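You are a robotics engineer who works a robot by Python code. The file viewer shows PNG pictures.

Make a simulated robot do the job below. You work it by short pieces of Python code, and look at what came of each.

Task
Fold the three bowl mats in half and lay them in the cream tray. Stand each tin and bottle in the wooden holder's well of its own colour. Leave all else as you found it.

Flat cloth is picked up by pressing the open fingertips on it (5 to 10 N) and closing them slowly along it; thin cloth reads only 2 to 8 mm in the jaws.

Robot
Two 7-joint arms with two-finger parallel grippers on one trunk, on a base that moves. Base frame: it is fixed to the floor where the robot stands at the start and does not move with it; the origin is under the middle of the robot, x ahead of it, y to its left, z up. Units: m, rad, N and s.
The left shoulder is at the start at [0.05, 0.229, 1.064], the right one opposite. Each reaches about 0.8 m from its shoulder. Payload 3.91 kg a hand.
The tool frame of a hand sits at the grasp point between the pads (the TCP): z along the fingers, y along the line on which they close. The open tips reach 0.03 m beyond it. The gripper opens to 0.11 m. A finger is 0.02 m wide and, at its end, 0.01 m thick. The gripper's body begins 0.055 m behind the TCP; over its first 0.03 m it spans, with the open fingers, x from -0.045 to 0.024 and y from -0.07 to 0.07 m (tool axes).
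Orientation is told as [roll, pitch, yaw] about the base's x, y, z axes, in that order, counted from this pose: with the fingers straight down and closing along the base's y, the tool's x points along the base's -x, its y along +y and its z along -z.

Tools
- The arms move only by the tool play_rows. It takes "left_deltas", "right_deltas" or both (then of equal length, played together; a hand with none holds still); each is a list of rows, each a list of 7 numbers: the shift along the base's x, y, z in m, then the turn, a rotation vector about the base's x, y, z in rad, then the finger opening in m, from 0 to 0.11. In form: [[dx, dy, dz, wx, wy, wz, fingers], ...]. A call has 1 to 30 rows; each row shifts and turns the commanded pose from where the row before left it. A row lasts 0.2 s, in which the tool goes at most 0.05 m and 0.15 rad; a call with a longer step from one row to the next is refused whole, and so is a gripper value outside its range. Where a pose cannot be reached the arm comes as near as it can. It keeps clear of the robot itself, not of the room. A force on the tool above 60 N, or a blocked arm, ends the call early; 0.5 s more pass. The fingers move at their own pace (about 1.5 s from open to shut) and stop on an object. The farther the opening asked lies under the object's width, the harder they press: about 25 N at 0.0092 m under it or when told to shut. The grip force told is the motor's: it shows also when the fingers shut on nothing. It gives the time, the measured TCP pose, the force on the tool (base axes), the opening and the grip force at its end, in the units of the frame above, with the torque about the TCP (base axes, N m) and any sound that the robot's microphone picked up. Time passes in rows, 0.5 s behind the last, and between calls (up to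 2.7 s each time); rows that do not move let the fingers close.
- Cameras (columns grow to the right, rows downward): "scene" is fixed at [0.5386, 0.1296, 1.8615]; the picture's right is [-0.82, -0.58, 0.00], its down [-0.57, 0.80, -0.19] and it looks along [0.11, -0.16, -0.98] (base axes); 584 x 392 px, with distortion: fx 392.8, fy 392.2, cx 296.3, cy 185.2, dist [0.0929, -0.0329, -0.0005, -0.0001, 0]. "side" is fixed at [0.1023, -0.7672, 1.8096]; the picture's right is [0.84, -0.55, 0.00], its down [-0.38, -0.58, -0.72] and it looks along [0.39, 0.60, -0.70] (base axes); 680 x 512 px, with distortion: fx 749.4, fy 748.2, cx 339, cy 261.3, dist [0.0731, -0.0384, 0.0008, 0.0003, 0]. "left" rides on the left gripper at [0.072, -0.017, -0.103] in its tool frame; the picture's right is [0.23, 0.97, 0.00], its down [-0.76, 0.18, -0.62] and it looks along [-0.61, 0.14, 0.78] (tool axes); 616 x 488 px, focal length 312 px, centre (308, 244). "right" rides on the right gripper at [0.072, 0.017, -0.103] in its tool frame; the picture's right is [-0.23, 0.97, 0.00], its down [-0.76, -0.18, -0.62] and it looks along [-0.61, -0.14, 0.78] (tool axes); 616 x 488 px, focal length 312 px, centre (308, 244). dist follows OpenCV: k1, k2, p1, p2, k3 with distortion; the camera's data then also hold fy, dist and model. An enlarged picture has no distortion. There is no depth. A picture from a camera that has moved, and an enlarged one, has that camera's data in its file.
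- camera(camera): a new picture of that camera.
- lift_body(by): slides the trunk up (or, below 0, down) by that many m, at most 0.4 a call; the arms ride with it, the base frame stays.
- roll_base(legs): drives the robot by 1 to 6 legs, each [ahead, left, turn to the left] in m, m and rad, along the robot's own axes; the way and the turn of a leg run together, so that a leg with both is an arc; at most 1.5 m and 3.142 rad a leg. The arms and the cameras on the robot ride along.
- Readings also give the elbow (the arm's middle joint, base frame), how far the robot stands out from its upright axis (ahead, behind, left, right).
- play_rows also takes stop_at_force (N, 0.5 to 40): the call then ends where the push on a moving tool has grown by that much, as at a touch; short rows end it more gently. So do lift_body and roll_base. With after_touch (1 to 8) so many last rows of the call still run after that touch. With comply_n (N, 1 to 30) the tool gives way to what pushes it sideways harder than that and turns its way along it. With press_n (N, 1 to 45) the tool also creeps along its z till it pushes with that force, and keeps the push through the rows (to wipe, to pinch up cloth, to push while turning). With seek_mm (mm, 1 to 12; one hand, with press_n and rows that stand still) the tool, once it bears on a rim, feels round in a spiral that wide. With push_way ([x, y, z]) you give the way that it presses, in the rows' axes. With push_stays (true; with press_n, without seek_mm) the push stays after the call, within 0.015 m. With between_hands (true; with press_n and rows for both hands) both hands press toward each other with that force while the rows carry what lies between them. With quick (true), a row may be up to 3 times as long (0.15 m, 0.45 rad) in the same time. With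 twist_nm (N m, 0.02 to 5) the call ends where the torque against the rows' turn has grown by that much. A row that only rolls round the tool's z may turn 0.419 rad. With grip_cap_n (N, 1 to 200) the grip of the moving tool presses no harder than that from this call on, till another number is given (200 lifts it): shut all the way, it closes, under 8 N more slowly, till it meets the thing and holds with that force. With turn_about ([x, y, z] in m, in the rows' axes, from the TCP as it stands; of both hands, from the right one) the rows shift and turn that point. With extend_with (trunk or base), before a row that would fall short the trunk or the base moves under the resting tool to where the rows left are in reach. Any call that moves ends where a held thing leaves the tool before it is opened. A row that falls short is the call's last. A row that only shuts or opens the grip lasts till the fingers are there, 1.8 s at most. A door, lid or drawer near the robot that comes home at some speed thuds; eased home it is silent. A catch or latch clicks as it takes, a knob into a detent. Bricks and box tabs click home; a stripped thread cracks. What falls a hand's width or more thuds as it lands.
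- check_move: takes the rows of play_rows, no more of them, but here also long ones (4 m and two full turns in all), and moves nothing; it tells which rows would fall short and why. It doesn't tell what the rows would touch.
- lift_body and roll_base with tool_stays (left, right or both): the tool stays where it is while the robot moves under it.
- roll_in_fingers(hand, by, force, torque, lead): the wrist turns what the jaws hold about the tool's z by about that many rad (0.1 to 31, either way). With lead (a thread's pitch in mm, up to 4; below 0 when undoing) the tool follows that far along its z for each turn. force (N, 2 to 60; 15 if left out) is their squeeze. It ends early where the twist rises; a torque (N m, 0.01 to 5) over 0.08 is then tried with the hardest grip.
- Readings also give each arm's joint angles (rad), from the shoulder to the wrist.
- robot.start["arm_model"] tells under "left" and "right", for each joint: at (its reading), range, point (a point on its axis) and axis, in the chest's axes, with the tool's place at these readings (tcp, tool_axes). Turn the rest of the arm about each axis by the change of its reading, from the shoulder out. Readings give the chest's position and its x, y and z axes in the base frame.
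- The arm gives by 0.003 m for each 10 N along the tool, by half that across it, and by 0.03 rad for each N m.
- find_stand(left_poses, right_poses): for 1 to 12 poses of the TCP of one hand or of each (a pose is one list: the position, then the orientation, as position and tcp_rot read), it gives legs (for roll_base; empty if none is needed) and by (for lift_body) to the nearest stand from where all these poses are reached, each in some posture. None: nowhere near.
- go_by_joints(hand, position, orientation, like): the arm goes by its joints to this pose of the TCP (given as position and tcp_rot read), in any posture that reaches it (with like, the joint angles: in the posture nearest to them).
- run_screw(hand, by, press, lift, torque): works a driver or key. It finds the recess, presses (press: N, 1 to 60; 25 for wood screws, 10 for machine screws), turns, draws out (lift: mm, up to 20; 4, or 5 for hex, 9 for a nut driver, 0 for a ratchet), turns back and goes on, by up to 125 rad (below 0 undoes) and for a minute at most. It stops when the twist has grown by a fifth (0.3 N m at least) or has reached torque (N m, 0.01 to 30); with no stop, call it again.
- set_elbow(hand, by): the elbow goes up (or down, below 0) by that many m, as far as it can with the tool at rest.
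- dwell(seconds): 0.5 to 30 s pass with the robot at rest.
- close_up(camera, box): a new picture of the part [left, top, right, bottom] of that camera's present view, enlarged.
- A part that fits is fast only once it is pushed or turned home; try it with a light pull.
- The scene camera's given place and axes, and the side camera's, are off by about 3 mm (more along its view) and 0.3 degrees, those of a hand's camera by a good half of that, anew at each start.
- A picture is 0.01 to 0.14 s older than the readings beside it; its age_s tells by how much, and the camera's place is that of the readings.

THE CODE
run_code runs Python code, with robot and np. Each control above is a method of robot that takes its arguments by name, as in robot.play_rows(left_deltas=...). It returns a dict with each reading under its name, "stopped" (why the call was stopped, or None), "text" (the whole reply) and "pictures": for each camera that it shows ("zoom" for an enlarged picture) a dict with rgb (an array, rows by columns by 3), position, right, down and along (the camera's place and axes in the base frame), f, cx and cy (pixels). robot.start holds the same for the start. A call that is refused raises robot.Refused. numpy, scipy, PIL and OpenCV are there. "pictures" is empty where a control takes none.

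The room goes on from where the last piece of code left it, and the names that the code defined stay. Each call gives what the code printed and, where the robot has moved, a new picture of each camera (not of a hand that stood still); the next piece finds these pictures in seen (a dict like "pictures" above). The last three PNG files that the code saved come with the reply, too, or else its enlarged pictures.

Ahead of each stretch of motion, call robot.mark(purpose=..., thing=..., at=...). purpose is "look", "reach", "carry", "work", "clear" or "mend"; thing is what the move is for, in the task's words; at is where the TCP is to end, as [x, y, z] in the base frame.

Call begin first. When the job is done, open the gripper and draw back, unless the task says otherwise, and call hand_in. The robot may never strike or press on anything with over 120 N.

Request:
begin()

```text
The code runs in /workdir/runs/start0.
t: 0.0
left_position: [0.4652, 0.1235, 0.9898]
left_tcp_rot: [-0.004, -0.005, 0.005]
left_wrist_force: [0.0, 0.0, 0.0]
left_moment: [0.0, 0.0, 0.0]
left_width: 0.11
left_finger_force: 0.0
left_joint angles: [1.833, 0.571, -1.559, 1.653, 1.801, -1.7, 1.103]
left_elbow: [0.312, 0.3799, 1.1349]
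right_position: [0.3461, -0.2282, 1.0092]
right_tcp_rot: [0.01, 0.004, 0.0]
right_wrist_force: [0.0, 0.0, 0.0]
right_moment: [0.0, 0.0, 0.0]
right_width: 0.11
right_finger_force: 0.0
right_joint angles: [2.121, 1.045, -1.714, 2.149, -1.15, 1.695, -2.032]
right_elbow: [0.1988, -0.487, 1.1519]
trunk travel left (down, up): [-0.284, 0.219]
robot x, y, heading: [0.0021, 0.0022, 0.002]
stands out: [0.51, 0.3, 0.44, 0.55]
chest position: [0.0, -0.0001, 1.0644]
chest axes: [[1.0, 0.0, 0.0], [0.0, 1.0, 0.0], [0.0, 0.0, 1.0]]
at 0 s; pictures: scene, right, left, side
```

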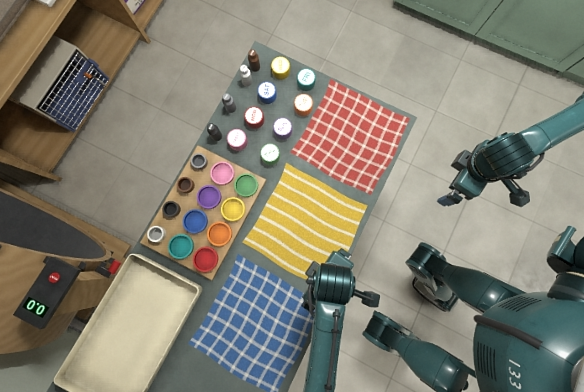

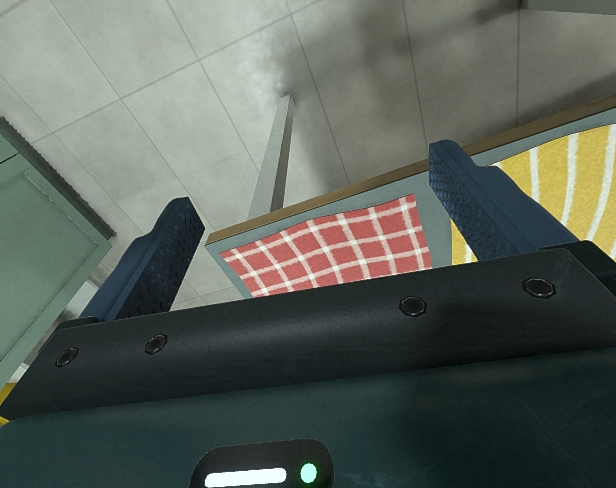

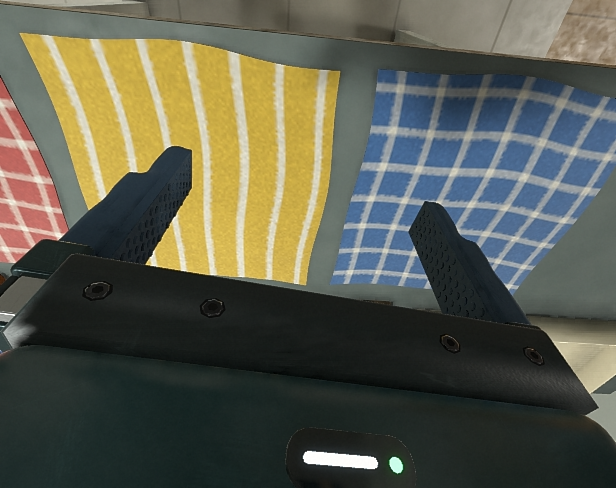

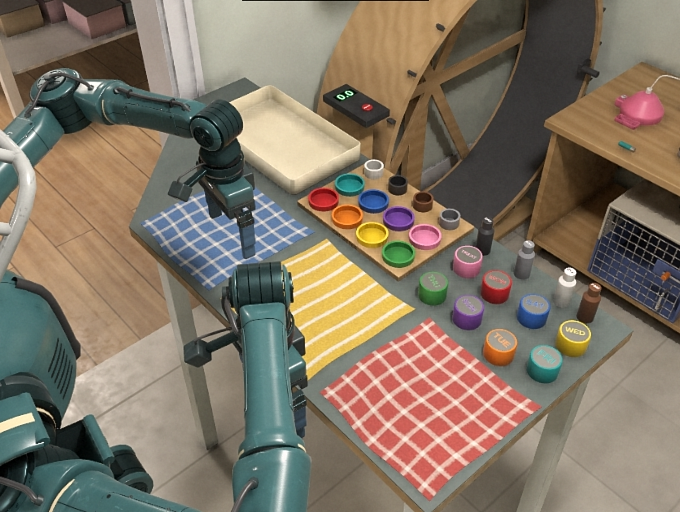

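```python
import json
print(robot.start.keys())
for k,v in robot.start['pictures'].items():
    print(k,{a:(b if a!='rgb' else b.shape) for a,b in v.items()})
print(robot.start['arm_model'])
print(robot.start['text'])
r=robot.close_up(camera='side',box=[400,190,640,400])
print({a:(b if a!='rgb' else b.shape) for a,b in r['pictures']['zoom'].items()})
r2=robot.close_up(camera='side',box=[280,140,490,300])
```

```text
dict_keys(['stopped', 'text', 't', 'left_position', 'left_tcp_rot', 'left_wrist_force', 'left_moment', 'left_width', 'left_finger_force', 'left_joint angles', 'left_elbow', 'right_position', 'right_tcp_rot', 'right_wrist_force', 'right_moment', 'right_width', 'right_finger_force', 'right_joint angles', 'right_elbow', 'trunk travel left (down, up)', 'robot x, y, heading', 'stands out', 'chest position', 'chest axes', 'pictures', 'arm_model'])
scene {'position': array([0.5386, 0.1296, 1.8615]), 'right': array([-0.8151, -0.5793,  0.    ]), 'down': array([-0.5684,  0.7998, -0.1931]), 'along': array([ 0.1119, -0.1574, -0.9812]), 'f': 392.8, 'cx': 296.3, 'cy': 185.2, 'fy': 392.2, 'dist': array([ 0.0929, -0.0329, -0.0005, -0.0001,  0.    ]), 'model': 'radial', 'age_s': 0.114, 'rgb': (392, 584, 3)}
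right {'position': array([ 0.2741, -0.2126,  1.1146]), 'right': array([0.226 , 0.974 , 0.0097]), 'down': array([ 0.764 , -0.1834,  0.6186]), 'along': array([ 0.6044, -0.1324, -0.7857]), 'f': 312.5, 'cx': 308.0, 'cy': 244.0, 'age_s': 0.031, 'rgb': (488, 616, 3)}
left {'position': array([0.3916, 0.1072, 1.0923]), 'right': array([-0.2321,  0.9727, -0.004 ]), 'down': array([0.7573, 0.1832, 0.6268]), 'along': array([ 0.6104,  0.1425, -0.7791]), 'f': 312.5, 'cx': 308.0, 'cy': 244.0, 'age_s': 0.04, 'rgb': (488, 616, 3)}
side {'position': array([ 0.1023, -0.7672,  1.8096]), 'right': array([ 0.8362, -0.5485,  0.    ]), 'down': array([-0.3825, -0.5832, -0.7166]), 'along': array([ 0.393 ,  0.5992, -0.6975]), 'f': 749.4, 'cx': 339.0, 'cy': 261.3, 'fy': 748.2, 'dist': array([ 0.0731, -0.0384,  0.0008,  0.0003,  0.    ]), 'model': 'radial', 'age_s': 0.073, 'rgb': (512, 680, 3)}
{'left': {'at': [1.8326, 0.57125, -1.55788, 1.65318, 1.8017, -1.69995, 1.10322], 'range': [[-1.15192, 2.96706], [-0.40143, 2.56563], [-2.56563, 2.56563], [0.03491, 2.51327], [-2.86234, 2.86234], [-2.00713, 2.00713], [-3.00197, 3.00197]], 'point': [[0.05, 0.1646, 0.0], [0.05, 0.229, 0.0], [0.1256, 0.2793, 0.0202], [0.3123, 0.3798, 0.0705], [0.3726, 0.3044, 0.088], [0.4644, 0.1243, 0.1153], [0.4647, 0.1242, 0.0603]], 'axis': [[0.0, -1.0, 0.0], [-0.2587, 0.0, 0.9659], [-0.8126, -0.5407, -0.2177], [0.2655, -0.0109, -0.9641], [-0.4503, 0.8828, -0.134], [-0.8906, -0.4547, -0.0027], [-0.0048, 0.0034, 1.0]], 'slides': [False, False, False, False, False, False, False], 'tcp': [0.4653, 0.1237, -0.0747], 'tool_axes': [[-1.0, -0.0044, -0.0048], [-0.0044, 1.0, -0.0034], [0.0048, -0.0034, -1.0]]}, 'right': {'at': [2.12092, 1.04598, -1.71426, 2.14815, -1.15, 1.69419, -2.03156], 'range': [[-1.15192, 2.96706], [-0.40143, 2.56563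], [-2.56563, 2.56563], [0.03491, 2.51327], [-2.86234, 2.86234], [-2.00713, 2.00713], [-3.00197, 3.00197]], 'point': [[0.05, -0.1646, 0.0], [0.05, -0.229, 0.0], [0.0897, -0.3095, 0.0244], [0.1985, -0.4874, 0.0877], [0.2568, -0.4112, 0.1082], [0.3468, -0.2301, 0.1347], [0.3466, -0.2295, 0.0797]], 'axis': [[0.0, -1.0, 0.0], [0.5228, 0.0, -0.8524], [0.4271, -0.8654, 0.262], [-0.412, 0.0716, 0.9084], [0.4413, 0.8879, 0.1301], [-0.8959, 0.4441, 0.0083], [-0.0043, 0.01, -0.9999]], 'slides': [False, False, False, False, False, False, False], 'tcp': [0.346, -0.2282, -0.0553], 'tool_axes': [[-1.0, -0.0006, 0.0043], [-0.0006, 0.9999, 0.01], [-0.0043, 0.01, -0.9999]]}}
t: 0.0
left_position: [0.4652, 0.1235, 0.9898]
left_tcp_rot: [-0.004, -0.005, 0.005]
left_wrist_force: [0.0, 0.0, 0.0]
left_moment: [0.0, 0.0, 0.0]
left_width: 0.11
left_finger_force: 0.0
left_joint angles: [1.833, 0.571, -1.559, 1.653, 1.801, -1.7, 1.103]
left_elbow: [0.312, 0.3799, 1.1349]
right_position: [0.3461, -0.2282, 1.0092]
right_tcp_rot: [0.01, 0.004, 0.0]
right_wrist_force: [0.0, 0.0, 0.0]
right_moment: [0.0, 0.0, 0.0]
right_width: 0.11
right_finger_force: 0.0
right_joint angles: [2.121, 1.045, -1.714, 2.149, -1.15, 1.695, -2.032]
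right_elbow: [0.1988, -0.487, 1.1519]
trunk travel left (down, up): [-0.284, 0.219]
robot x, y, heading: [0.0021, 0.0022, 0.002]
stands out: [0.51, 0.3, 0.44, 0.55]
chest position: [0.0, -0.0001, 1.0644]
chest axes: [[1.0, 0.0, 0.0], [0.0, 1.0, 0.0], [0.0, 0.0, 1.0]]
{'position': array([ 0.1023, -0.7672,  1.8096]), 'right': array([ 0.8362, -0.5485,  0.    ]), 'down': array([-0.3825, -0.5832, -0.7166]), 'along': array([ 0.393 ,  0.5992, -0.6975]), 'f': 1832.7, 'cx': -98.4, 'cy': 174.5, 'age_s': 0.073, 'rgb': (513, 680, 3)}
at 0 s; pictures: 002_zoom.png, 003_zoom.png
```

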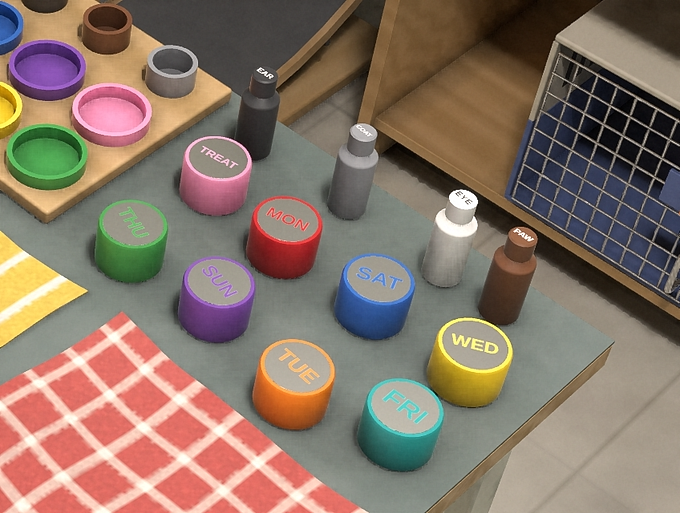

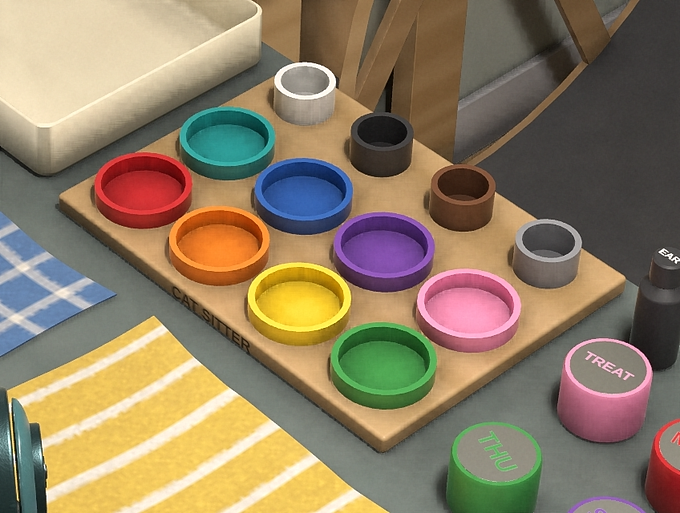

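```python
from PIL import Image
Z={}
Z['side_tins']=r['pictures']['zoom']; Z['side_hold']=r2['pictures']['zoom']
Z['sc_tins']=robot.close_up(camera='scene',box=[190,35,350,180])['pictures']['zoom']
Z['sc_hold']=robot.close_up(camera='scene',box=[125,135,285,285])['pictures']['zoom']
Z['sc_tray']=robot.close_up(camera='scene',box=[40,230,300,392])['pictures']['zoom']
for k,v in Z.items(): print(k,v['rgb'].shape,v['f'],v['cx'],v['cy'])
```

```text
side_tins (513, 680, 3) 1832.7 -98.4 174.5
side_hold (513, 680, 3) 2403.1 193.1 388.7
sc_tins (391, 584, 3) 1073.5 363.0 405.6
sc_hold (391, 584, 3) 1027.9 527.1 131.2
sc_tray (391, 584, 3) 910.8 575.4 -81.7
at 0 s; pictures: 004_zoom.png, 005_zoom.png, 006_zoom.png
```

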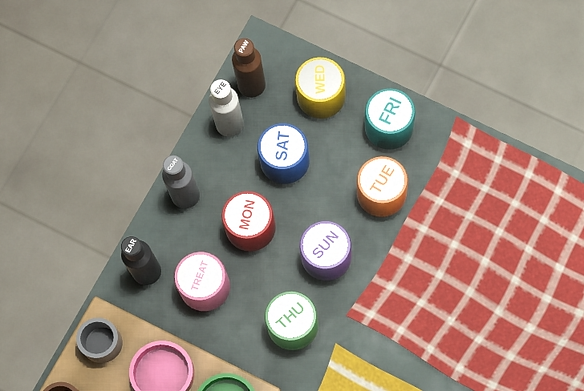

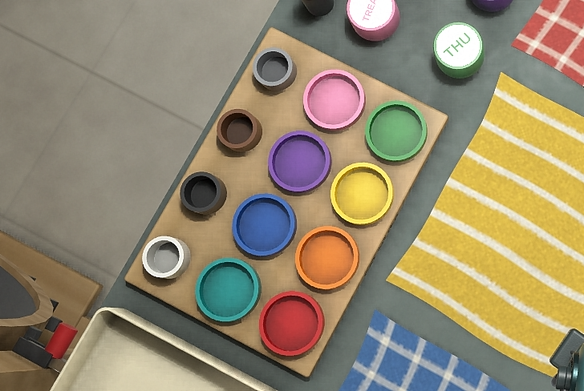

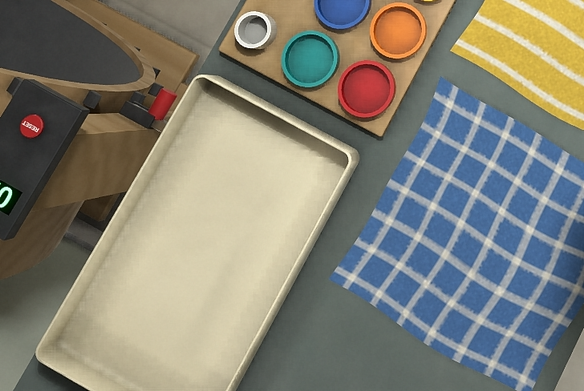

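```python
import cv2
from scipy.spatial.transform import Rotation as Rot
np.set_printoptions(precision=4,suppress=True,linewidth=160)
S=robot.start['pictures']
def ray(c,u,v):
    fx=c['f']; fy=c.get('fy',fx)
    if c.get('dist') is not None:
        K=np.array([[fx,0,c['cx']],[0,fy,c['cy']],[0,0,1.]])
        p=cv2.undistortPoints(np.array([[[u,v]]],float),K,np.array(c['dist'],float))[0,0]
    else: p=[(u-c['cx'])/fx,(v-c['cy'])/fy]
    d=np.array(c['along'])+p[0]*np.array(c['right'])+p[1]*np.array(c['down'])
    return np.array(c['position'],float),d/np.linalg.norm(d)
def onz(c,u,v,z):
    o,d=ray(c,u,v); return o+d*(z-o[2])/d[2]
def proj(c,P):
    P=np.atleast_2d(np.array(P,float))-np.array(c['position'])
    x=P@np.array(c['right']);y=P@np.array(c['down']);z=P@np.array(c['along'])
    x=x/z;y=y/z
    if c.get('dist') is not None:
        k1,k2,p1,p2,k3=c['dist'];r2=x*x+y*y;rad=1+k1*r2+k2*r2*r2+k3*r2**3
        x,y=x*rad+2*p1*x*y+p2*(r2+2*x*x),y*rad+p1*(r2+2*y*y)+2*p2*x*y
    return np.stack([c['cx']+c['f']*x,c['cy']+c.get('fy',c['f'])*y],-1)
def tri(*obs):
    A=np.zeros((3,3));b=np.zeros(3);R=[]
    for c,u,v in obs:
        o,d=ray(c,u,v);M=np.eye(3)-np.outer(d,d);A+=M;b+=M@o;R.append((o,M))
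    p=np.linalg.solve(A,b)
    return p,max(np.linalg.norm(M@(p-o)) for o,M in R)
tp={'yellow':((320,80),(474,345)),'teal':((390,111),(404,407)),'blue':((282,147),(378,281)),'orange':((382,180),(296,366)),'red':((247,215),(288,219)),'purple':((326,245),(219,280)),'pink':((200,276),(217,159)),'green':((290,316),(132,224)),
'brown':((244,46),(523,236)),'white':((220,87),(463,197)),'grey':((173,163),(364,131)),'black':((131,245),(265,74))}
for k,(a,b) in tp.items(): print(k,*tri((Z['sc_tins'],*a),(Z['side_tins'],*b)))
wp={'red':((291,323),(143,181)),'orange':((327,257),(219,236)),'yellow':((361,192),(299,294)),'green':((395,129),(384,355)),'teal':((226,289),(227,135)),'blue':((264,224),(303,186)),'purple':((299,160),(383,241)),'pink':((333,98),(468,298)),
'white':((163,257),(304,79)),'black':((201,191),(381,130)),'brown':((237,128),(463,183)),'grey':((272,67),(548,238))}
for k,(a,b) in wp.items(): print('well',k,*tri((Z['sc_hold'],*a),(Z['side_hold'],*b)))
print('table corner',tri((Z['sc_tins'],251,16),(Z['side_tins'],613,342)))
print('red corner',tri((Z['sc_tins'],347,316),(Z['side_tins'],124,311)))
print('yel corner',tri((Z['sc_tins'],336,344),(Z['side_tins'],88,293)))
print('yel corner2',tri((Z['sc_hold'],386,279),(Z['side_hold'],155,316)))
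print('blue corner',tri((Z['sc_hold'],376,311),(Z['side_hold'],117,295)))
print('holder corner',tri((Z['sc_hold'],447,116),(Z['side_hold'],383,440)))
```

```text
yellow [ 0.8918 -0.2901  0.834 ] 0.00022077554223144848
teal [ 0.8122 -0.3035  0.8343] 0.0001758122304770447
blue [ 0.8805 -0.2079  0.8317] 3.8726296069305054e-05
orange [ 0.7752 -0.2368  0.8347] 0.00017411884691510658
red [ 0.8652 -0.1273  0.8351] 0.00043577906514763275
purple [ 0.7812 -0.1473  0.8367] 0.0004227722424276222
pink [ 0.8646 -0.0482  0.8343] 0.0003445031119074628
green [ 0.7669 -0.0669  0.8337] 0.0004963203833193273
brown [ 0.9604 -0.2583  0.8768] 7.903080716727046e-05
white [ 0.9524 -0.2082  0.8784] 0.0003341235896988496
grey [ 0.9418 -0.1174  0.878 ] 0.0002274286137133565
black [ 0.9239 -0.0272  0.8772] 0.0002956902863651479
well red [0.7353 0.2569 0.825 ] 5.74996238359871e-06
well orange [0.7459 0.1845 0.8253] 3.209482685513909e-05
well yellow [0.7575 0.1126 0.8248] 0.0004873633654483804
well green [0.7685 0.0403 0.8249] 0.0004090380272463939
well teal [0.8088 0.2685 0.8233] 0.0003801286712869257
well blue [0.8177 0.195  0.8262] 4.65143245475012e-05
well purple [0.8287 0.123  0.8264] 0.00033285653562294256
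well pink [0.84   0.0513 0.8269] 0.00022335997636176887
well white [0.877  0.2784 0.8347] 5.921621177017397e-05
well black [0.8872 0.2051 0.8353] 0.0002940446316652939
well brown [0.8987 0.1333 0.8345] 0.00011366872738758518
well grey [0.9096 0.062  0.8343] 0.0004131477563320723
table corner (array([ 1.0109, -0.324 ,  0.7941]), np.float64(6.45702941110105e-05))
red corner (array([ 0.7285, -0.1083,  0.7987]), np.float64(0.001135062778862232))
yel corner (array([ 0.72  , -0.0778,  0.7957]), np.float64(0.00016780279506316208))
yel corner2 (array([0.6881, 0.1688, 0.7983]), np.float64(0.00022372646959214267))
blue corner (array([0.6783, 0.2001, 0.7969]), np.float64(0.001007332434956778))
holder corner (array([ 0.7362, -0.0038,  0.8081]), np.float64(0.00036262887932624147))
at 0 s; pictures: none, as the robot has not moved
```

```python
def ortho(c,z,x0,x1,y0,y1,res=0.001,grid=0.05):
    xs=np.arange(x1,x0,-res); ys=np.arange(y1,y0,-res)
    X,Y=np.meshgrid(xs,ys,indexing='ij')
    uv=proj(c,np.stack([X.ravel(),Y.ravel(),np.full(X.size,z)],-1)).reshape(X.shape+(2,)).astype(np.float32)
    im=cv2.remap(np.ascontiguousarray(c['rgb']),uv[...,0],uv[...,1],cv2.INTER_CUBIC)
    if grid:
        ov=im.copy()
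        for x in np.arange(np.ceil(x0/grid)*grid,x1,grid):
            r_=int(round((x1-x)/res)); cv2.line(ov,(0,r_),(im.shape[1],r_),(255,255,255),1)
        for y in np.arange(np.ceil(y0/grid)*grid,y1,grid):
            c_=int(round((y1-y)/res)); cv2.line(ov,(c_,0),(c_,im.shape[0]),(255,255,255),1)
        im=cv2.addWeighted(im,0.75,ov,0.25,0)
        for x in np.arange(np.ceil(x0/grid)*grid,x1,grid):
            r_=int(round((x1-x)/res)); cv2.putText(im,'%.2f'%x,(0,r_-2),0,0.4,(0,255,255),1)
        for y in np.arange(np.ceil(y0/grid)*grid,y1,grid):
            c_=int(round((y1-y)/res)); cv2.putText(im,'%.2f'%y,(c_+2,12),0,0.35,(0,255,255),1)
    return im
def save(im,n): Image.fromarray(im).save(n)
save(ortho(S['scene'],0.796,0.3,1.05,-0.5,0.85),'o1.png')
save(ortho(S['side'],0.796,0.3,1.05,-0.5,0.85),'o2.png')
save(ortho(S['left'],0.796,0.3,1.05,-0.5,0.85),'o3.png')
```

```text
at 0 s; pictures: o1.png, o2.png, o3.png
```

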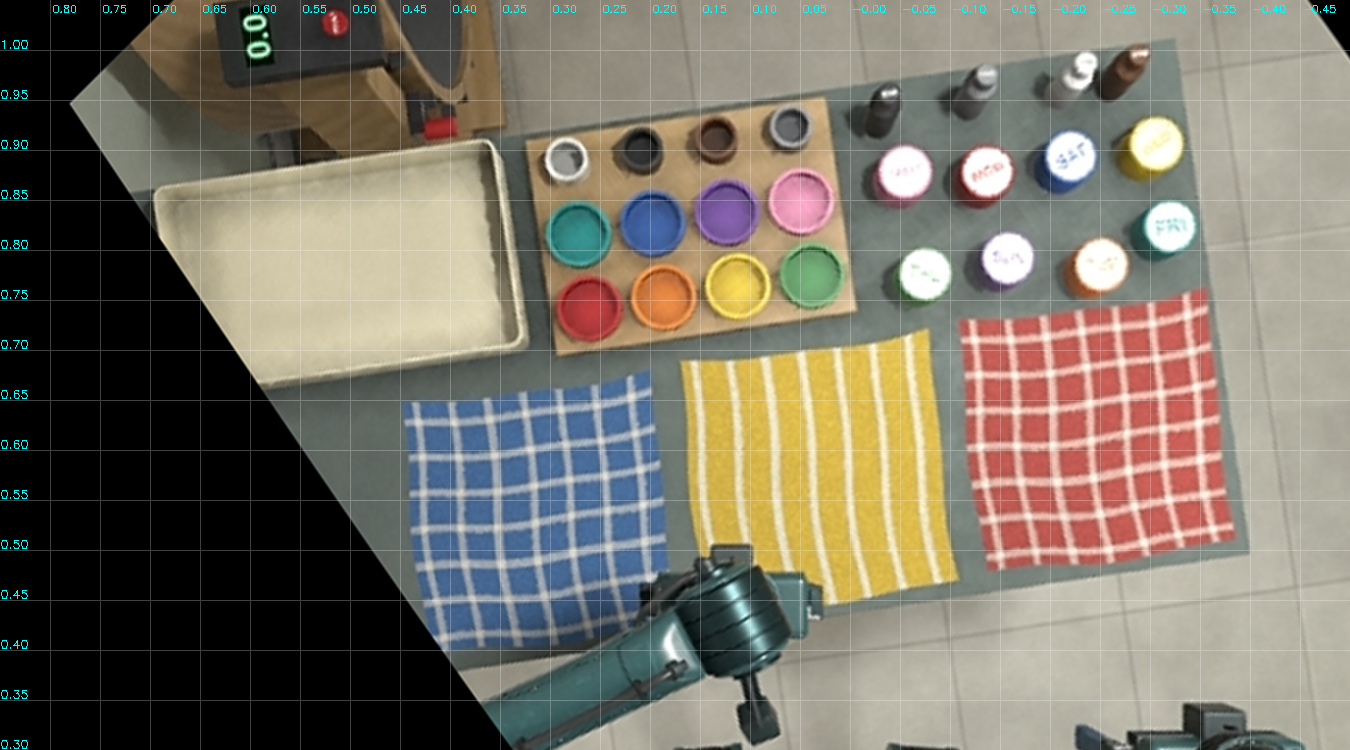

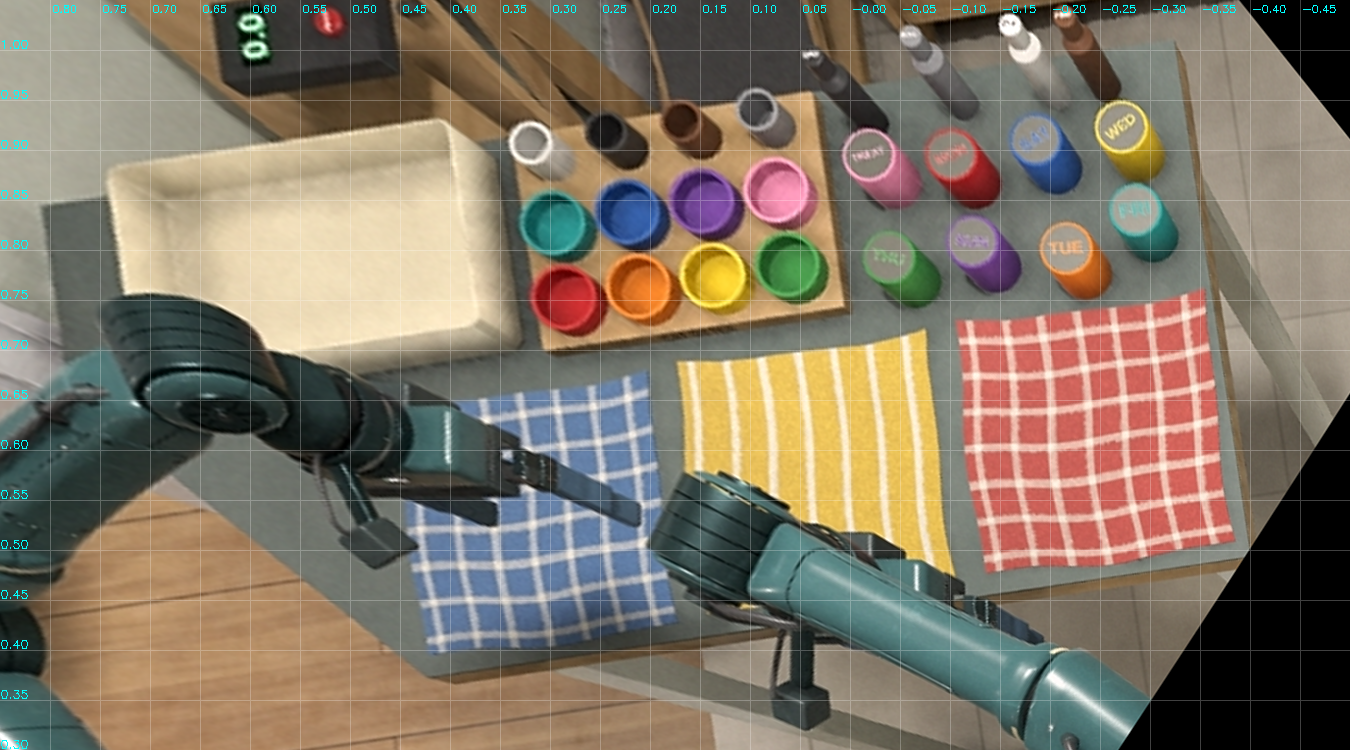

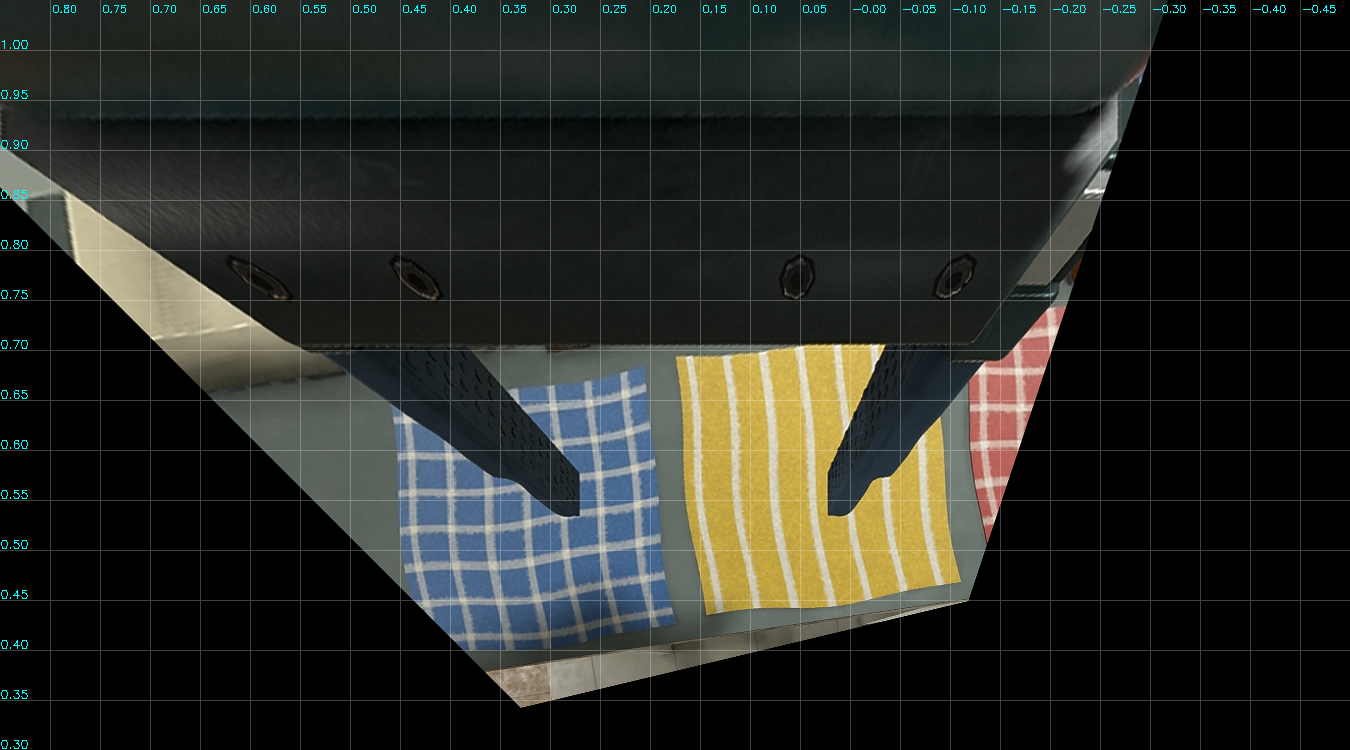

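```python
Z['sc_rob']=robot.close_up(camera='scene',box=[300,170,584,392])['pictures']['zoom']
Z['side_rob']=robot.close_up(camera='side',box=[0,200,330,512])['pictures']['zoom']
Z['side_tray']=robot.close_up(camera='side',box=[170,50,400,230])['pictures']['zoom']
```

```text
at 0 s; pictures: 007_zoom.png, 008_zoom.png, 009_zoom.png
```

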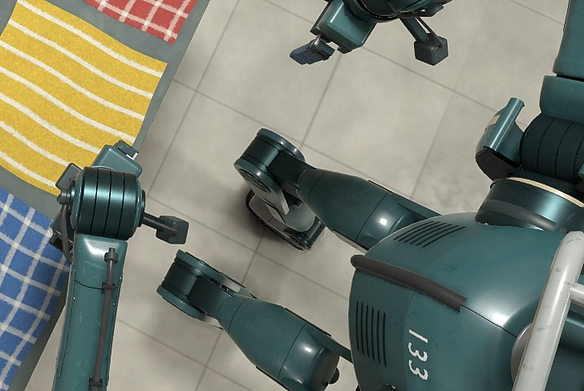

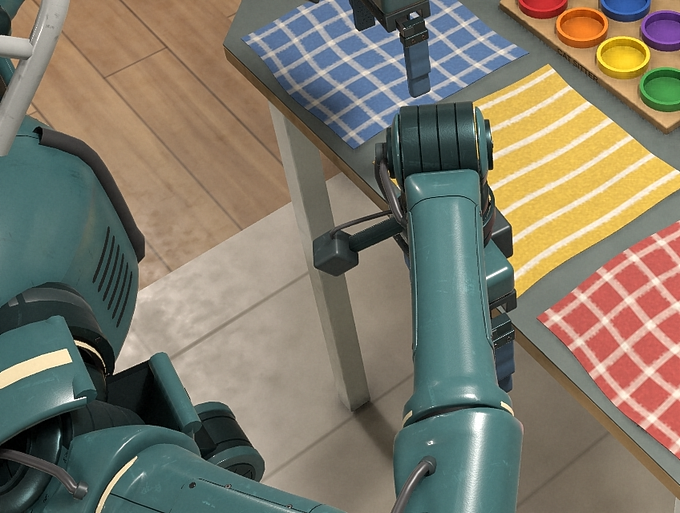

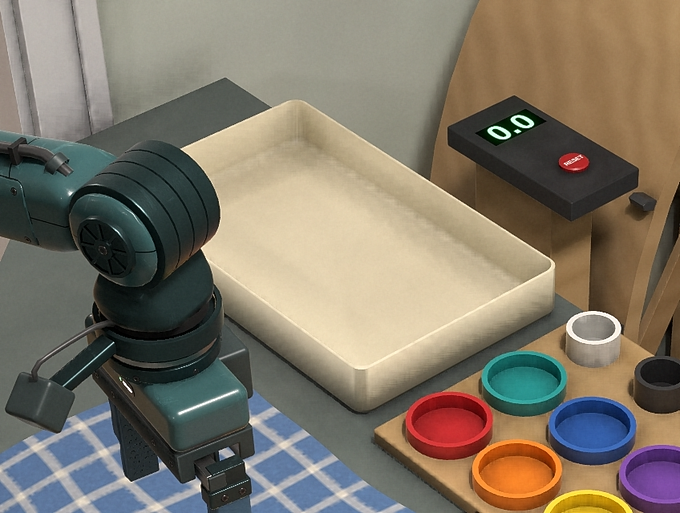

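```python
print('leg foot',onz(Z['side_rob'],357,410,0),onz(Z['side_rob'],370,401,0),onz(Z['side_rob'],350,408,0))
print('leg foot FR',onz(S['right'],290,96,0))
print('knee R',tri((Z['sc_rob'],283,150),(Z['side_rob'],235,435)))
for z in (0.4,0.45,0.5): print('knees',z,onz(Z['sc_rob'],250,150,z),onz(Z['sc_rob'],168,272,z))
print('foot',onz(Z['sc_rob'],246,200,0.03))
print('chest front',tri((Z['sc_rob'],354,262),(Z['side_rob'],143,258)))
print('tray near right rim',tri((Z['sc_tray'],355,154),(Z['side_tray'],362,367)))
print('tray far right rim',tri((Z['sc_tray'],199,76),(Z['side_tray'],553,263)))
print('tray far left rim',tri((Z['sc_tray'],37,356),(Z['side_tray'],292,100)))
print('table far left',onz(Z['side_tray'],226,78,0.796))
print('counter',tri((S['scene'],55,262),(S['side'],368,126)),tri((S['scene'],53,279),(S['side'],368,107)))
Z['side_l']=robot.close_up(camera='side',box=[90,60,290,300])['pictures']['zoom']
```

```text
leg foot [0.4224 0.3639 0.    ] [0.4484 0.3675 0.    ] [0.4144 0.3738 0.    ]
leg foot FR [ 0.5112 -0.3176  0.    ]
knee R (array([ 0.2128, -0.0937,  0.7662]), np.float64(0.037904884950407926))
knees 0.4 [ 0.2076 -0.1453  0.4   ] [0.2131 0.1502 0.4   ]
knees 0.45 [ 0.2189 -0.1359  0.45  ] [0.2243 0.1495 0.45  ]
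knees 0.5 [ 0.2302 -0.1265  0.5   ] [0.2354 0.1488 0.5   ]
foot [ 0.0658 -0.1036  0.03  ]
chest front (array([0.1623, 0.0006, 0.9634]), np.float64(0.0019684134851593303))
tray near right rim (array([0.6982, 0.3159, 0.8482]), np.float64(0.0004035430033647868))
tray far right rim (array([0.8899, 0.3505, 0.8446]), np.float64(0.00017381698833653143))
tray far left rim (array([0.8416, 0.6705, 0.8424]), np.float64(0.0013536749041177486))
table far left [0.8443 0.8055 0.796 ]
counter (array([1.0507, 0.5076, 0.7487]), np.float64(0.022610014882003433)) (array([1.0277, 0.5184, 0.7966]), np.float64(0.0023567011357360623))
at 0 s; pictures: 010_zoom.png
```

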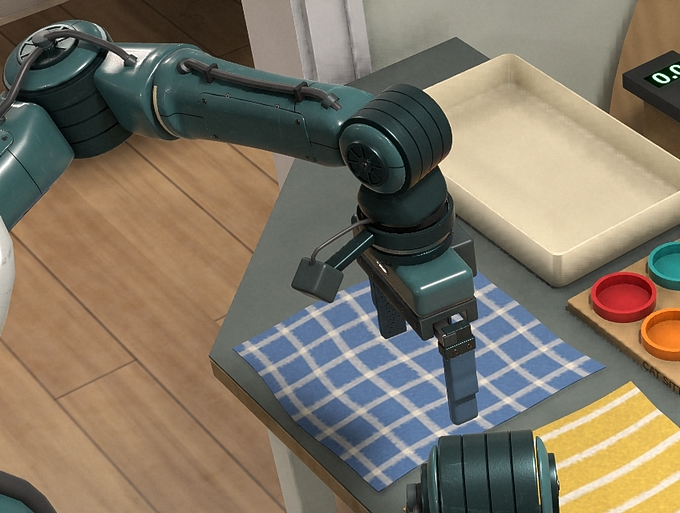

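```python
print('cam cube L',tri((S['scene'],369,298),(Z['side_l'],316,280)))
Z['l1']=robot.close_up(camera='left',box=[10,10,360,290])['pictures']['zoom']
Z['side_red']=robot.close_up(camera='side',box=[310,310,560,505])['pictures']['zoom']
Z['sc_red']=robot.close_up(camera='scene',box=[280,70,425,200])['pictures']['zoom']
```

```text
cam cube L (array([0.3889, 0.1041, 1.095 ]), np.float64(0.0023556129136860435))
at 0 s; pictures: 011_zoom.png, 012_zoom.png, 013_zoom.png
```

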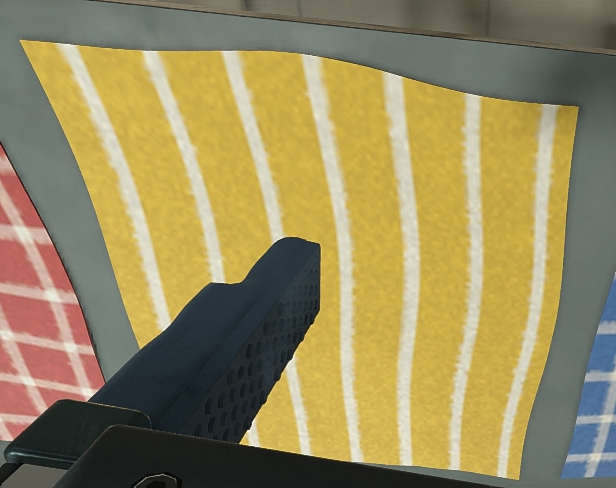

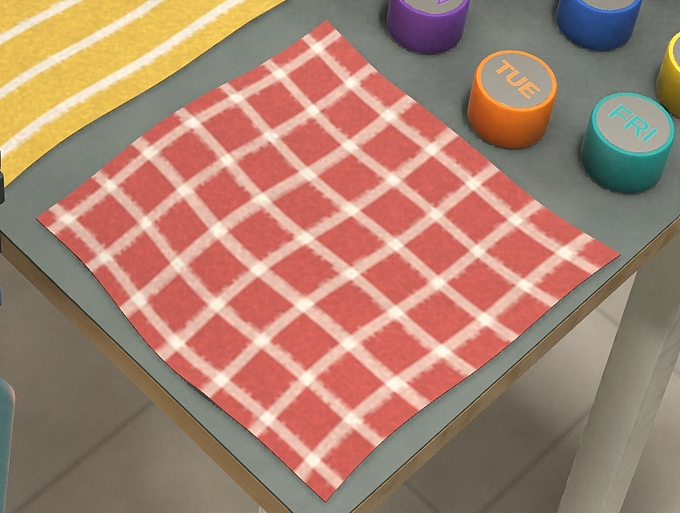

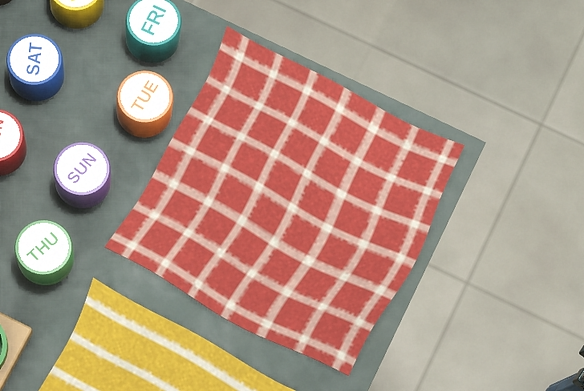

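```python
from scipy.optimize import least_squares
TH=0.151; O=np.array([0.4367,0,0]); N=np.array([np.cos(TH),np.sin(TH),0]); T=np.array([-np.sin(TH),np.cos(TH),0]); UP=np.array([0,0,1.])
def W(d,s,z): return O+d*N+s*T+z*UP
def DS(p): p=np.array(list(p)+[0]*(3-len(p)),float); return np.array([(p-O)@N,(p-O)@T,p[2]])
R0=np.diag([-1.,1,-1])
def Rm(rpy): return Rot.from_euler('xyz',rpy).as_matrix()@R0
def rpy(R): return Rot.from_matrix(R@R0).as_euler('xyz')
def ori(yaw,tilt=0,head=TH):
    # fingers lean toward the direction 'head' by tilt
    ax=np.array([np.sin(head),-np.cos(head),0])
    return Rot.from_rotvec(ax*tilt).as_matrix()@Rm([0,0,yaw])
AM=robot.start['arm_model']
def fk(h,q,full=False):
    m=AM[h]; R=np.eye(3); p=np.zeros(3); pts=[]
    for i in range(7):
        a=np.array(m['axis'][i]);a=a/np.linalg.norm(a); c=np.array(m['point'][i])
        pts.append(R@c+p)
        Ri=Rot.from_rotvec(a*(q[i]-m['at'][i])).as_matrix()
        p=R@(c-Ri@c)+p; R=R@Ri
    P=R@np.array(m['tcp'])+p; RR=R@np.array(m['tool_axes']).T
    return (P,RR,pts) if full else (P,RR)
def ik(h,P,R,base,q0=None,cz=1.0644):
    Rb=Rot.from_euler('z',base[2]).as_matrix(); Pc=Rb.T@(np.array(P)-[base[0],base[1],cz]); Rc=Rb.T@R
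    m=AM[h]; rg=np.array(m['range']); q0=np.array(m['at']) if q0 is None else np.array(q0)
    def f(q):
        p,r=fk(h,q); return np.r_[(p-Pc)*10,Rot.from_matrix(r@Rc.T).as_rotvec()*2,0.01*(q-q0)]
    s=least_squares(f,np.clip(q0,rg[:,0]+1e-3,rg[:,1]-1e-3),bounds=(rg[:,0],rg[:,1]))
    p,r,pts=fk(h,s.x,True)
    return s.x,np.linalg.norm(p-Pc),np.linalg.norm(Rot.from_matrix(r@Rc.T).as_rotvec()),Rb@pts[3]+[base[0],base[1],cz]
def B(d,s,h=0): p=W(d,s,0); return (p[0],p[1],TH+h)
mats={'blue':[(0.678,0.200),(0.648,0.447),(0.397,0.418),(0.427,0.174)],'yellow':[(0.720,-0.078),(0.688,0.169),(0.437,0.142),(0.469,-0.108)],'red':[(0.760,-0.355),(0.729,-0.110),(0.479,-0.137),(0.510,-0.385)]}
for k,v in mats.items(): print(k,DS(np.mean(v,0)),[DS(p)[:2] for p in v])
for p in [(0.6982,0.3159),(0.8899,0.3505),(0.8416,0.6705),(0.42,0.364)]: print(DS(p))
Y=TH-np.pi/2
def tryp(base,d,s,z,tilt,half=0.09):
    for h,sg in (('left',1),('right',-1)):
        q,e,er,el=ik(h,W(d,s+sg*half,z),ori(Y,tilt),base)
        print('  ',h,q.round(2),'%.3f %.3f'%(e,er),DS(el).round(2))
print('red');tryp(B(-0.28,-0.10),0.144,-0.272,0.826,0);tryp(B(-0.28,-0.10),0.144,-0.272,0.99,0)
print('tray');tryp(B(-0.26,0.42),0.46,0.438,0.99,0.8);tryp(B(-0.26,0.42),0.46,0.438,0.91,0.7);tryp(B(-0.26,0.42),0.36,0.438,0.84,0.45)
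print('blue');tryp(B(-0.26,0.42),0.146,0.29,0.826,0)
print('yellow');tryp(B(-0.26,0.15),0.146,0.01,0.826,0)
```

```text
blue [0.1462 0.2911 0.    ] [array([0.2686, 0.1614]), array([0.2761, 0.4101]), array([0.0236, 0.4192]), array([0.0166, 0.1735])]
yellow [0.1449 0.0096 0.    ] [array([ 0.2683, -0.1197]), array([0.2739, 0.1293]), array([0.0217, 0.1403]), array([ 0.0157, -0.1116])]
red [ 0.1436 -0.2714  0.    ] [array([ 0.2662, -0.3996]), array([ 0.2724, -0.1527]), array([ 0.0212, -0.1418]), array([ 0.0146, -0.3916])]
[0.306 0.273 0.   ]
[0.5008 0.2783 0.    ]
[0.5012 0.602  0.    ]
[0.0382 0.3624 0.    ]
red
   left [ 1.56 -0.   -1.71  1.42  1.58 -1.43 -0.15] 0.000 0.000 [0.08 0.11 1.06]
   right [ 1.75  1.   -1.96  1.94 -1.56  1.32 -0.66] 0.000 0.000 [-0.05 -0.58  1.09]
   left [ 1.79 -0.01 -1.47  1.36  1.77 -1.71 -0.18] 0.000 0.000 [0.07 0.11 1.13]
   right [ 2.13  0.98 -1.9   1.88 -1.24  1.62 -0.72] 0.000 0.000 [-0.07 -0.58  1.16]
tray
   left [ 1.83  0.26 -1.87  1.03  1.28 -0.95 -0.63] 0.000 0.000 [0.09 0.71 1.14]
   right [ 1.79  0.18 -1.8   0.96 -1.92  1.   -0.61] 0.000 0.000 [0.09 0.16 1.13]
   left [ 1.7   0.23 -1.89  0.95  1.3  -0.91 -0.66] 0.000 0.000 [0.09 0.7  1.1 ]
   right [ 1.67  0.13 -1.85  0.87 -1.86  0.94 -0.65] 0.000 0.000 [0.1  0.17 1.09]
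   left [ 1.65  0.38 -1.88  1.33  1.31 -1.07 -0.5 ] 0.000 0.000 [0.08 0.75 1.08]
   right [ 1.6   0.3  -1.8   1.27 -1.88  1.13 -0.48] 0.000 0.000 [0.09 0.12 1.07]
blue
   left [ 1.56  0.14 -1.71  1.62  1.56 -1.43 -0.09] 0.000 0.000 [0.1  0.67 1.06]
   right [ 1.74  0.93 -1.93  2.02 -1.58  1.32 -0.5 ] 0.000 0.000 [-0.01 -0.05  1.09]
yellow
   left [ 1.56  0.11 -1.71  1.59  1.56 -1.43 -0.09] 0.000 0.000 [0.1  0.39 1.06]
   right [ 1.74  0.96 -1.94  2.02 -1.58  1.32 -0.53] 0.000 0.000 [-0.02 -0.32  1.09]
at 0 s; pictures: none, as the robot has not moved
```

```python
from scipy.interpolate import PchipInterpolator
ST=dict(robot.start)
def upd(r):
    for k,v in r.items():
        if k not in('pictures',): ST[k]=v
    return r
def pose(h): return np.array(ST[h+'_position'],float),Rm(ST[h+'_tcp_rot'])
def show(r,hs=('left','right')):
    print('t',r.get('t'),'stopped',r.get('stopped'),'base',r.get('robot x, y, heading'),'chest z',r.get('chest position',[0,0,0])[2])
    for h in hs:
        print(' ',h,'dsz',DS(r[h+'_position']),'rot',r[h+'_tcp_rot'],'F',r[h+'_wrist_force'],'w',r[h+'_width'],'g',r[h+'_finger_force'],'q',r[h+'_joint angles'])
    ex=[l for l in r['text'].split('\n') if not any(l.startswith(a) for a in('t:','left_','right_','trunk travel','robot x','stands out','chest '))]
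    if ex: print('  |',' / '.join(ex))
def curve(wps,smooth=True):
    # wps: list of (pos,R,opening); returns function of u in [0,1] and its "length" in rows
    P=np.array([w[0] for w in wps]); Rs=wps[0][1]
    V=np.array([Rot.from_matrix(w[1]@Rs.T).as_rotvec() for w in wps]); G=np.array([w[2] for w in wps])
    return P,V,G,Rs
def rows_for(paths,v=0.04,w=0.12,n=None,ease=True,knots=None):
    # paths: dict hand -> waypoint list (same count), first = present pose
    cs={h:curve(p) for h,p in paths.items()}
    if knots is None:
        seg=np.max([np.maximum(np.linalg.norm(np.diff(c[0],axis=0),axis=1)/v,np.linalg.norm(np.diff(c[1],axis=0),axis=1)/w) for c in cs.values()],0)+1e-3
        knots=np.r_[0,np.cumsum(seg)]
    knots=np.array(knots,float); L=knots[-1]
    n0=n or max(2,int(np.ceil(L+(2 if ease else 0))))
    while True:
        if ease and n0>3:
            sp=np.ones(n0); sp[0]=sp[-1]=0.35; sp[1]=sp[-2]=0.75
        else: sp=np.ones(n0)
        u=np.r_[0,np.cumsum(sp)]/sp.sum()*L
        out={};ok=True
        for h,(P,V,G,Rs) in cs.items():
            p=PchipInterpolator(knots,P)(u); vv=PchipInterpolator(knots,V)(u); g=np.interp(u,knots,G)
            rr=Rot.from_rotvec(vv); rows=[]
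            for i in range(n0):
                dw=(rr[i+1]*rr[i].inv()).as_rotvec(); dp=p[i+1]-p[i]
                if np.linalg.norm(dp)>0.0495 or np.linalg.norm(dw)>0.148: ok=False
                rows.append([float(x) for x in np.r_[dp,dw,np.clip(g[i+1],0,0.11)]])
            out[h+'_deltas']=rows
        if ok: return out
        n0+=1
GR={'left':0.11,'right':0.11}
def here(h): p,R=pose(h); return (p,R,GR[h])
def play(rows,**kw):
    r=upd(robot.play_rows(**rows,**kw))
    for k,v in rows.items(): GR[k.split('_')[0]]=v[-1][6]
    return r
Yh=-np.pi/2
rw=rows_for({'left':[here('left'),(np.array([0.44,0.09,0.99]),ori(Yh),0.07)],'right':[here('right'),(np.array([0.44,-0.09,0.99]),ori(Yh),0.07)]})
print(len(rw['left_deltas']))
c=robot.check_move(**rw); print(c['text'])
rw=rows_for({'left':[here('left'),(np.array([0.44,0.07,0.99]),ori(Yh),0.07)],'right':[here('right'),(np.array([0.44,-0.07,0.99]),ori(Yh),0.07)]})
c=robot.check_move(**rw); print(c['text'])
rw=rows_for({'left':[here('left'),(np.array([0.44,0.08,0.99]),ori(Yh),0.07)],'right':[here('right'),(np.array([0.44,-0.08,0.99]),ori(Yh),0.07)]})
c=robot.check_move(**rw); print(c['text'])
```

```text
16
every row is in reach
every row is in reach
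every row is in reach
at 0 s; pictures: scene, side
```

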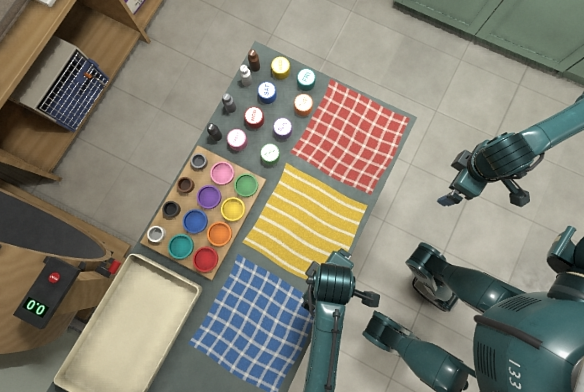

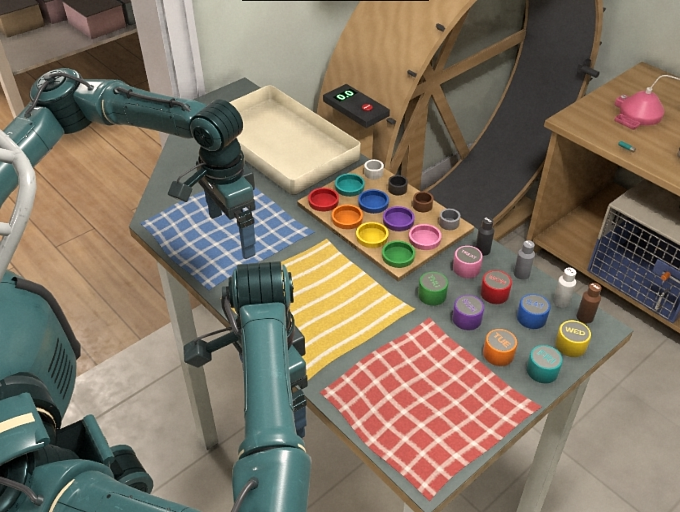

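```python
def leg_to(b):
    x,y,h=ST['robot x, y, heading']; dh=b[2]-h
    dv=np.array([b[0]-x,b[1]-y]); a=-(h+dh/2)
    v=np.array([[np.cos(a),-np.sin(a)],[np.sin(a),np.cos(a)]])@dv/np.sinc(dh/2/np.pi)
    return [float(v[0]),float(v[1]),float(dh)]
def mat_grips(name,half=0.088):
    P=np.array([list(p)+[0] for p in mats[name]]); c=P.mean(0)
    t=(P[1]+P[2]-P[0]-P[3]); t/=np.linalg.norm(t); n=(P[0]+P[1]-P[2]-P[3]); n/=np.linalg.norm(n)
    a=(np.arctan2(t[1],t[0])-np.pi/2+np.arctan2(n[1],n[0]))/2
    t=np.array([-np.sin(a),np.cos(a),0])
    return {'left':c+half*t,'right':c-half*t},a
gp,a=mat_grips('red'); print(gp,a)
robot.mark(purpose='reach',thing='red bowl mat',at=list(gp['right']+UP*0.826))
r=upd(robot.roll_base(legs=[leg_to(B(-0.28,-0.10))])); show(r); print(B(-0.28,-0.10))
rw=rows_for({h:[here(h),(gp[h]+UP*0.875,ori(a-np.pi/2),0.07)] for h in('left','right')})
print(len(rw['left_deltas']),robot.check_move(**rw)['text'])
```

```text
{'left': array([ 0.609 , -0.1594,  0.    ]), 'right': array([ 0.63  , -0.3341,  0.    ])} 0.11930691926586767
t 2.2 stopped None base [0.1738, -0.1468, 0.151] chest z 1.0645
  left dsz [0.1849 0.0201 0.9896] rot [-0.004, -0.005, 0.157] F [-0.1, -0.2, -0.2] w 0.11 g 0.1 q [1.833, 0.571, -1.559, 1.653, 1.801, -1.7, 1.103]
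  right dsz [ 0.0665 -0.3319  1.0088] rot [0.01, 0.005, 0.154] F [0.0, -0.1, -0.1] w 0.11 g 0.1 q [2.121, 1.045, -1.714, 2.149, -1.15, 1.695, -2.032]
(np.float64(0.17492876214273434), np.float64(-0.14098162657124816), 0.151)
16 every row is in reach
at 2 s; pictures: scene, right, left, side
```

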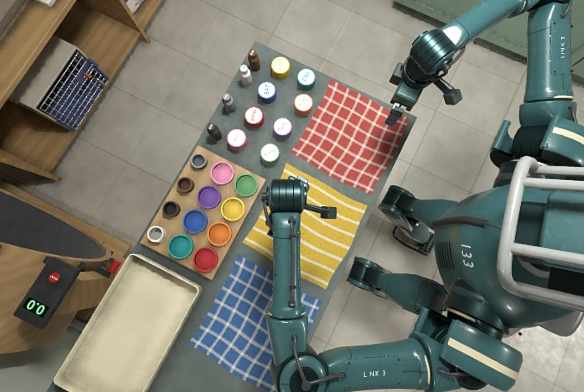

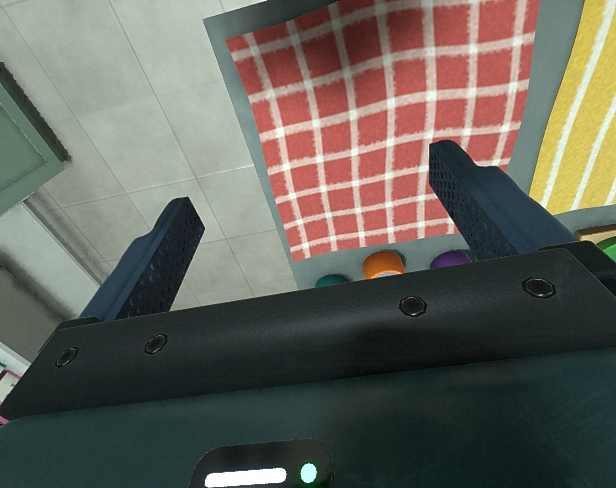

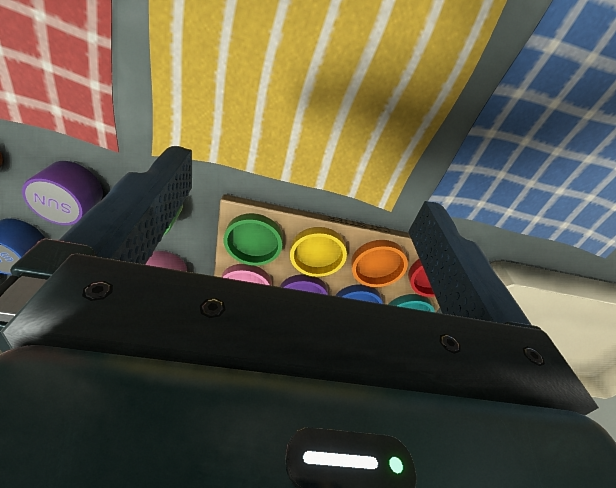

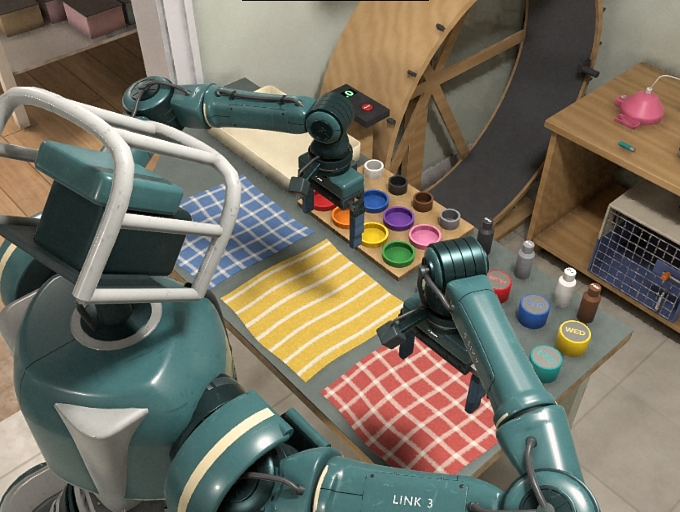

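```python
H={'a':dict(seen)}
bx,by,bh=ST['robot x, y, heading']
for z in (0.3,0.35,0.4,0.45,0.5,0.55):
    p1=onz(Z['sc_rob'],168,272,z); p2=onz(seen['scene'],351,270,z)-[bx,by,0]; p2=Rot.from_euler('z',-bh).apply(p2); print(z,p1,p2)
r=play(rw); show(r)
```

```text
0.3 [0.1909 0.1516 0.3   ] [0.2012 0.1476 0.3   ]
0.35 [0.202  0.1509 0.35  ] [0.2076 0.1499 0.35  ]
0.4 [0.2131 0.1502 0.4   ] [0.2141 0.1521 0.4   ]
0.45 [0.2243 0.1495 0.45  ] [0.2205 0.1544 0.45  ]
0.5 [0.2354 0.1488 0.5   ] [0.2269 0.1567 0.5   ]
0.55 [0.2466 0.1481 0.55  ] [0.2334 0.1589 0.55  ]
t 6.0 stopped None base [0.1741, -0.1471, 0.151] chest z 1.0652
  left dsz [ 0.1469 -0.1841  0.8743] rot [0.0, 0.002, -1.449] F [0.0, -0.2, -0.1] w 0.0707 g 0.1 q [1.6, 0.01, -1.611, 1.428, 1.606, -1.539, -0.188]
  right dsz [ 0.1414 -0.3592  0.8758] rot [-0.005, 0.0, -1.452] F [-0.1, -0.1, -0.1] w 0.0699 g 0.0 q [1.901, 0.993, -1.976, 1.963, -1.449, 1.391, -0.614]
  | left joints allow a turn about the tool's z of: [2.793, -3.142] / right joints allow a turn about the tool's z of: [3.665, -2.269]
at 6 s; pictures: scene, right, left, side
```

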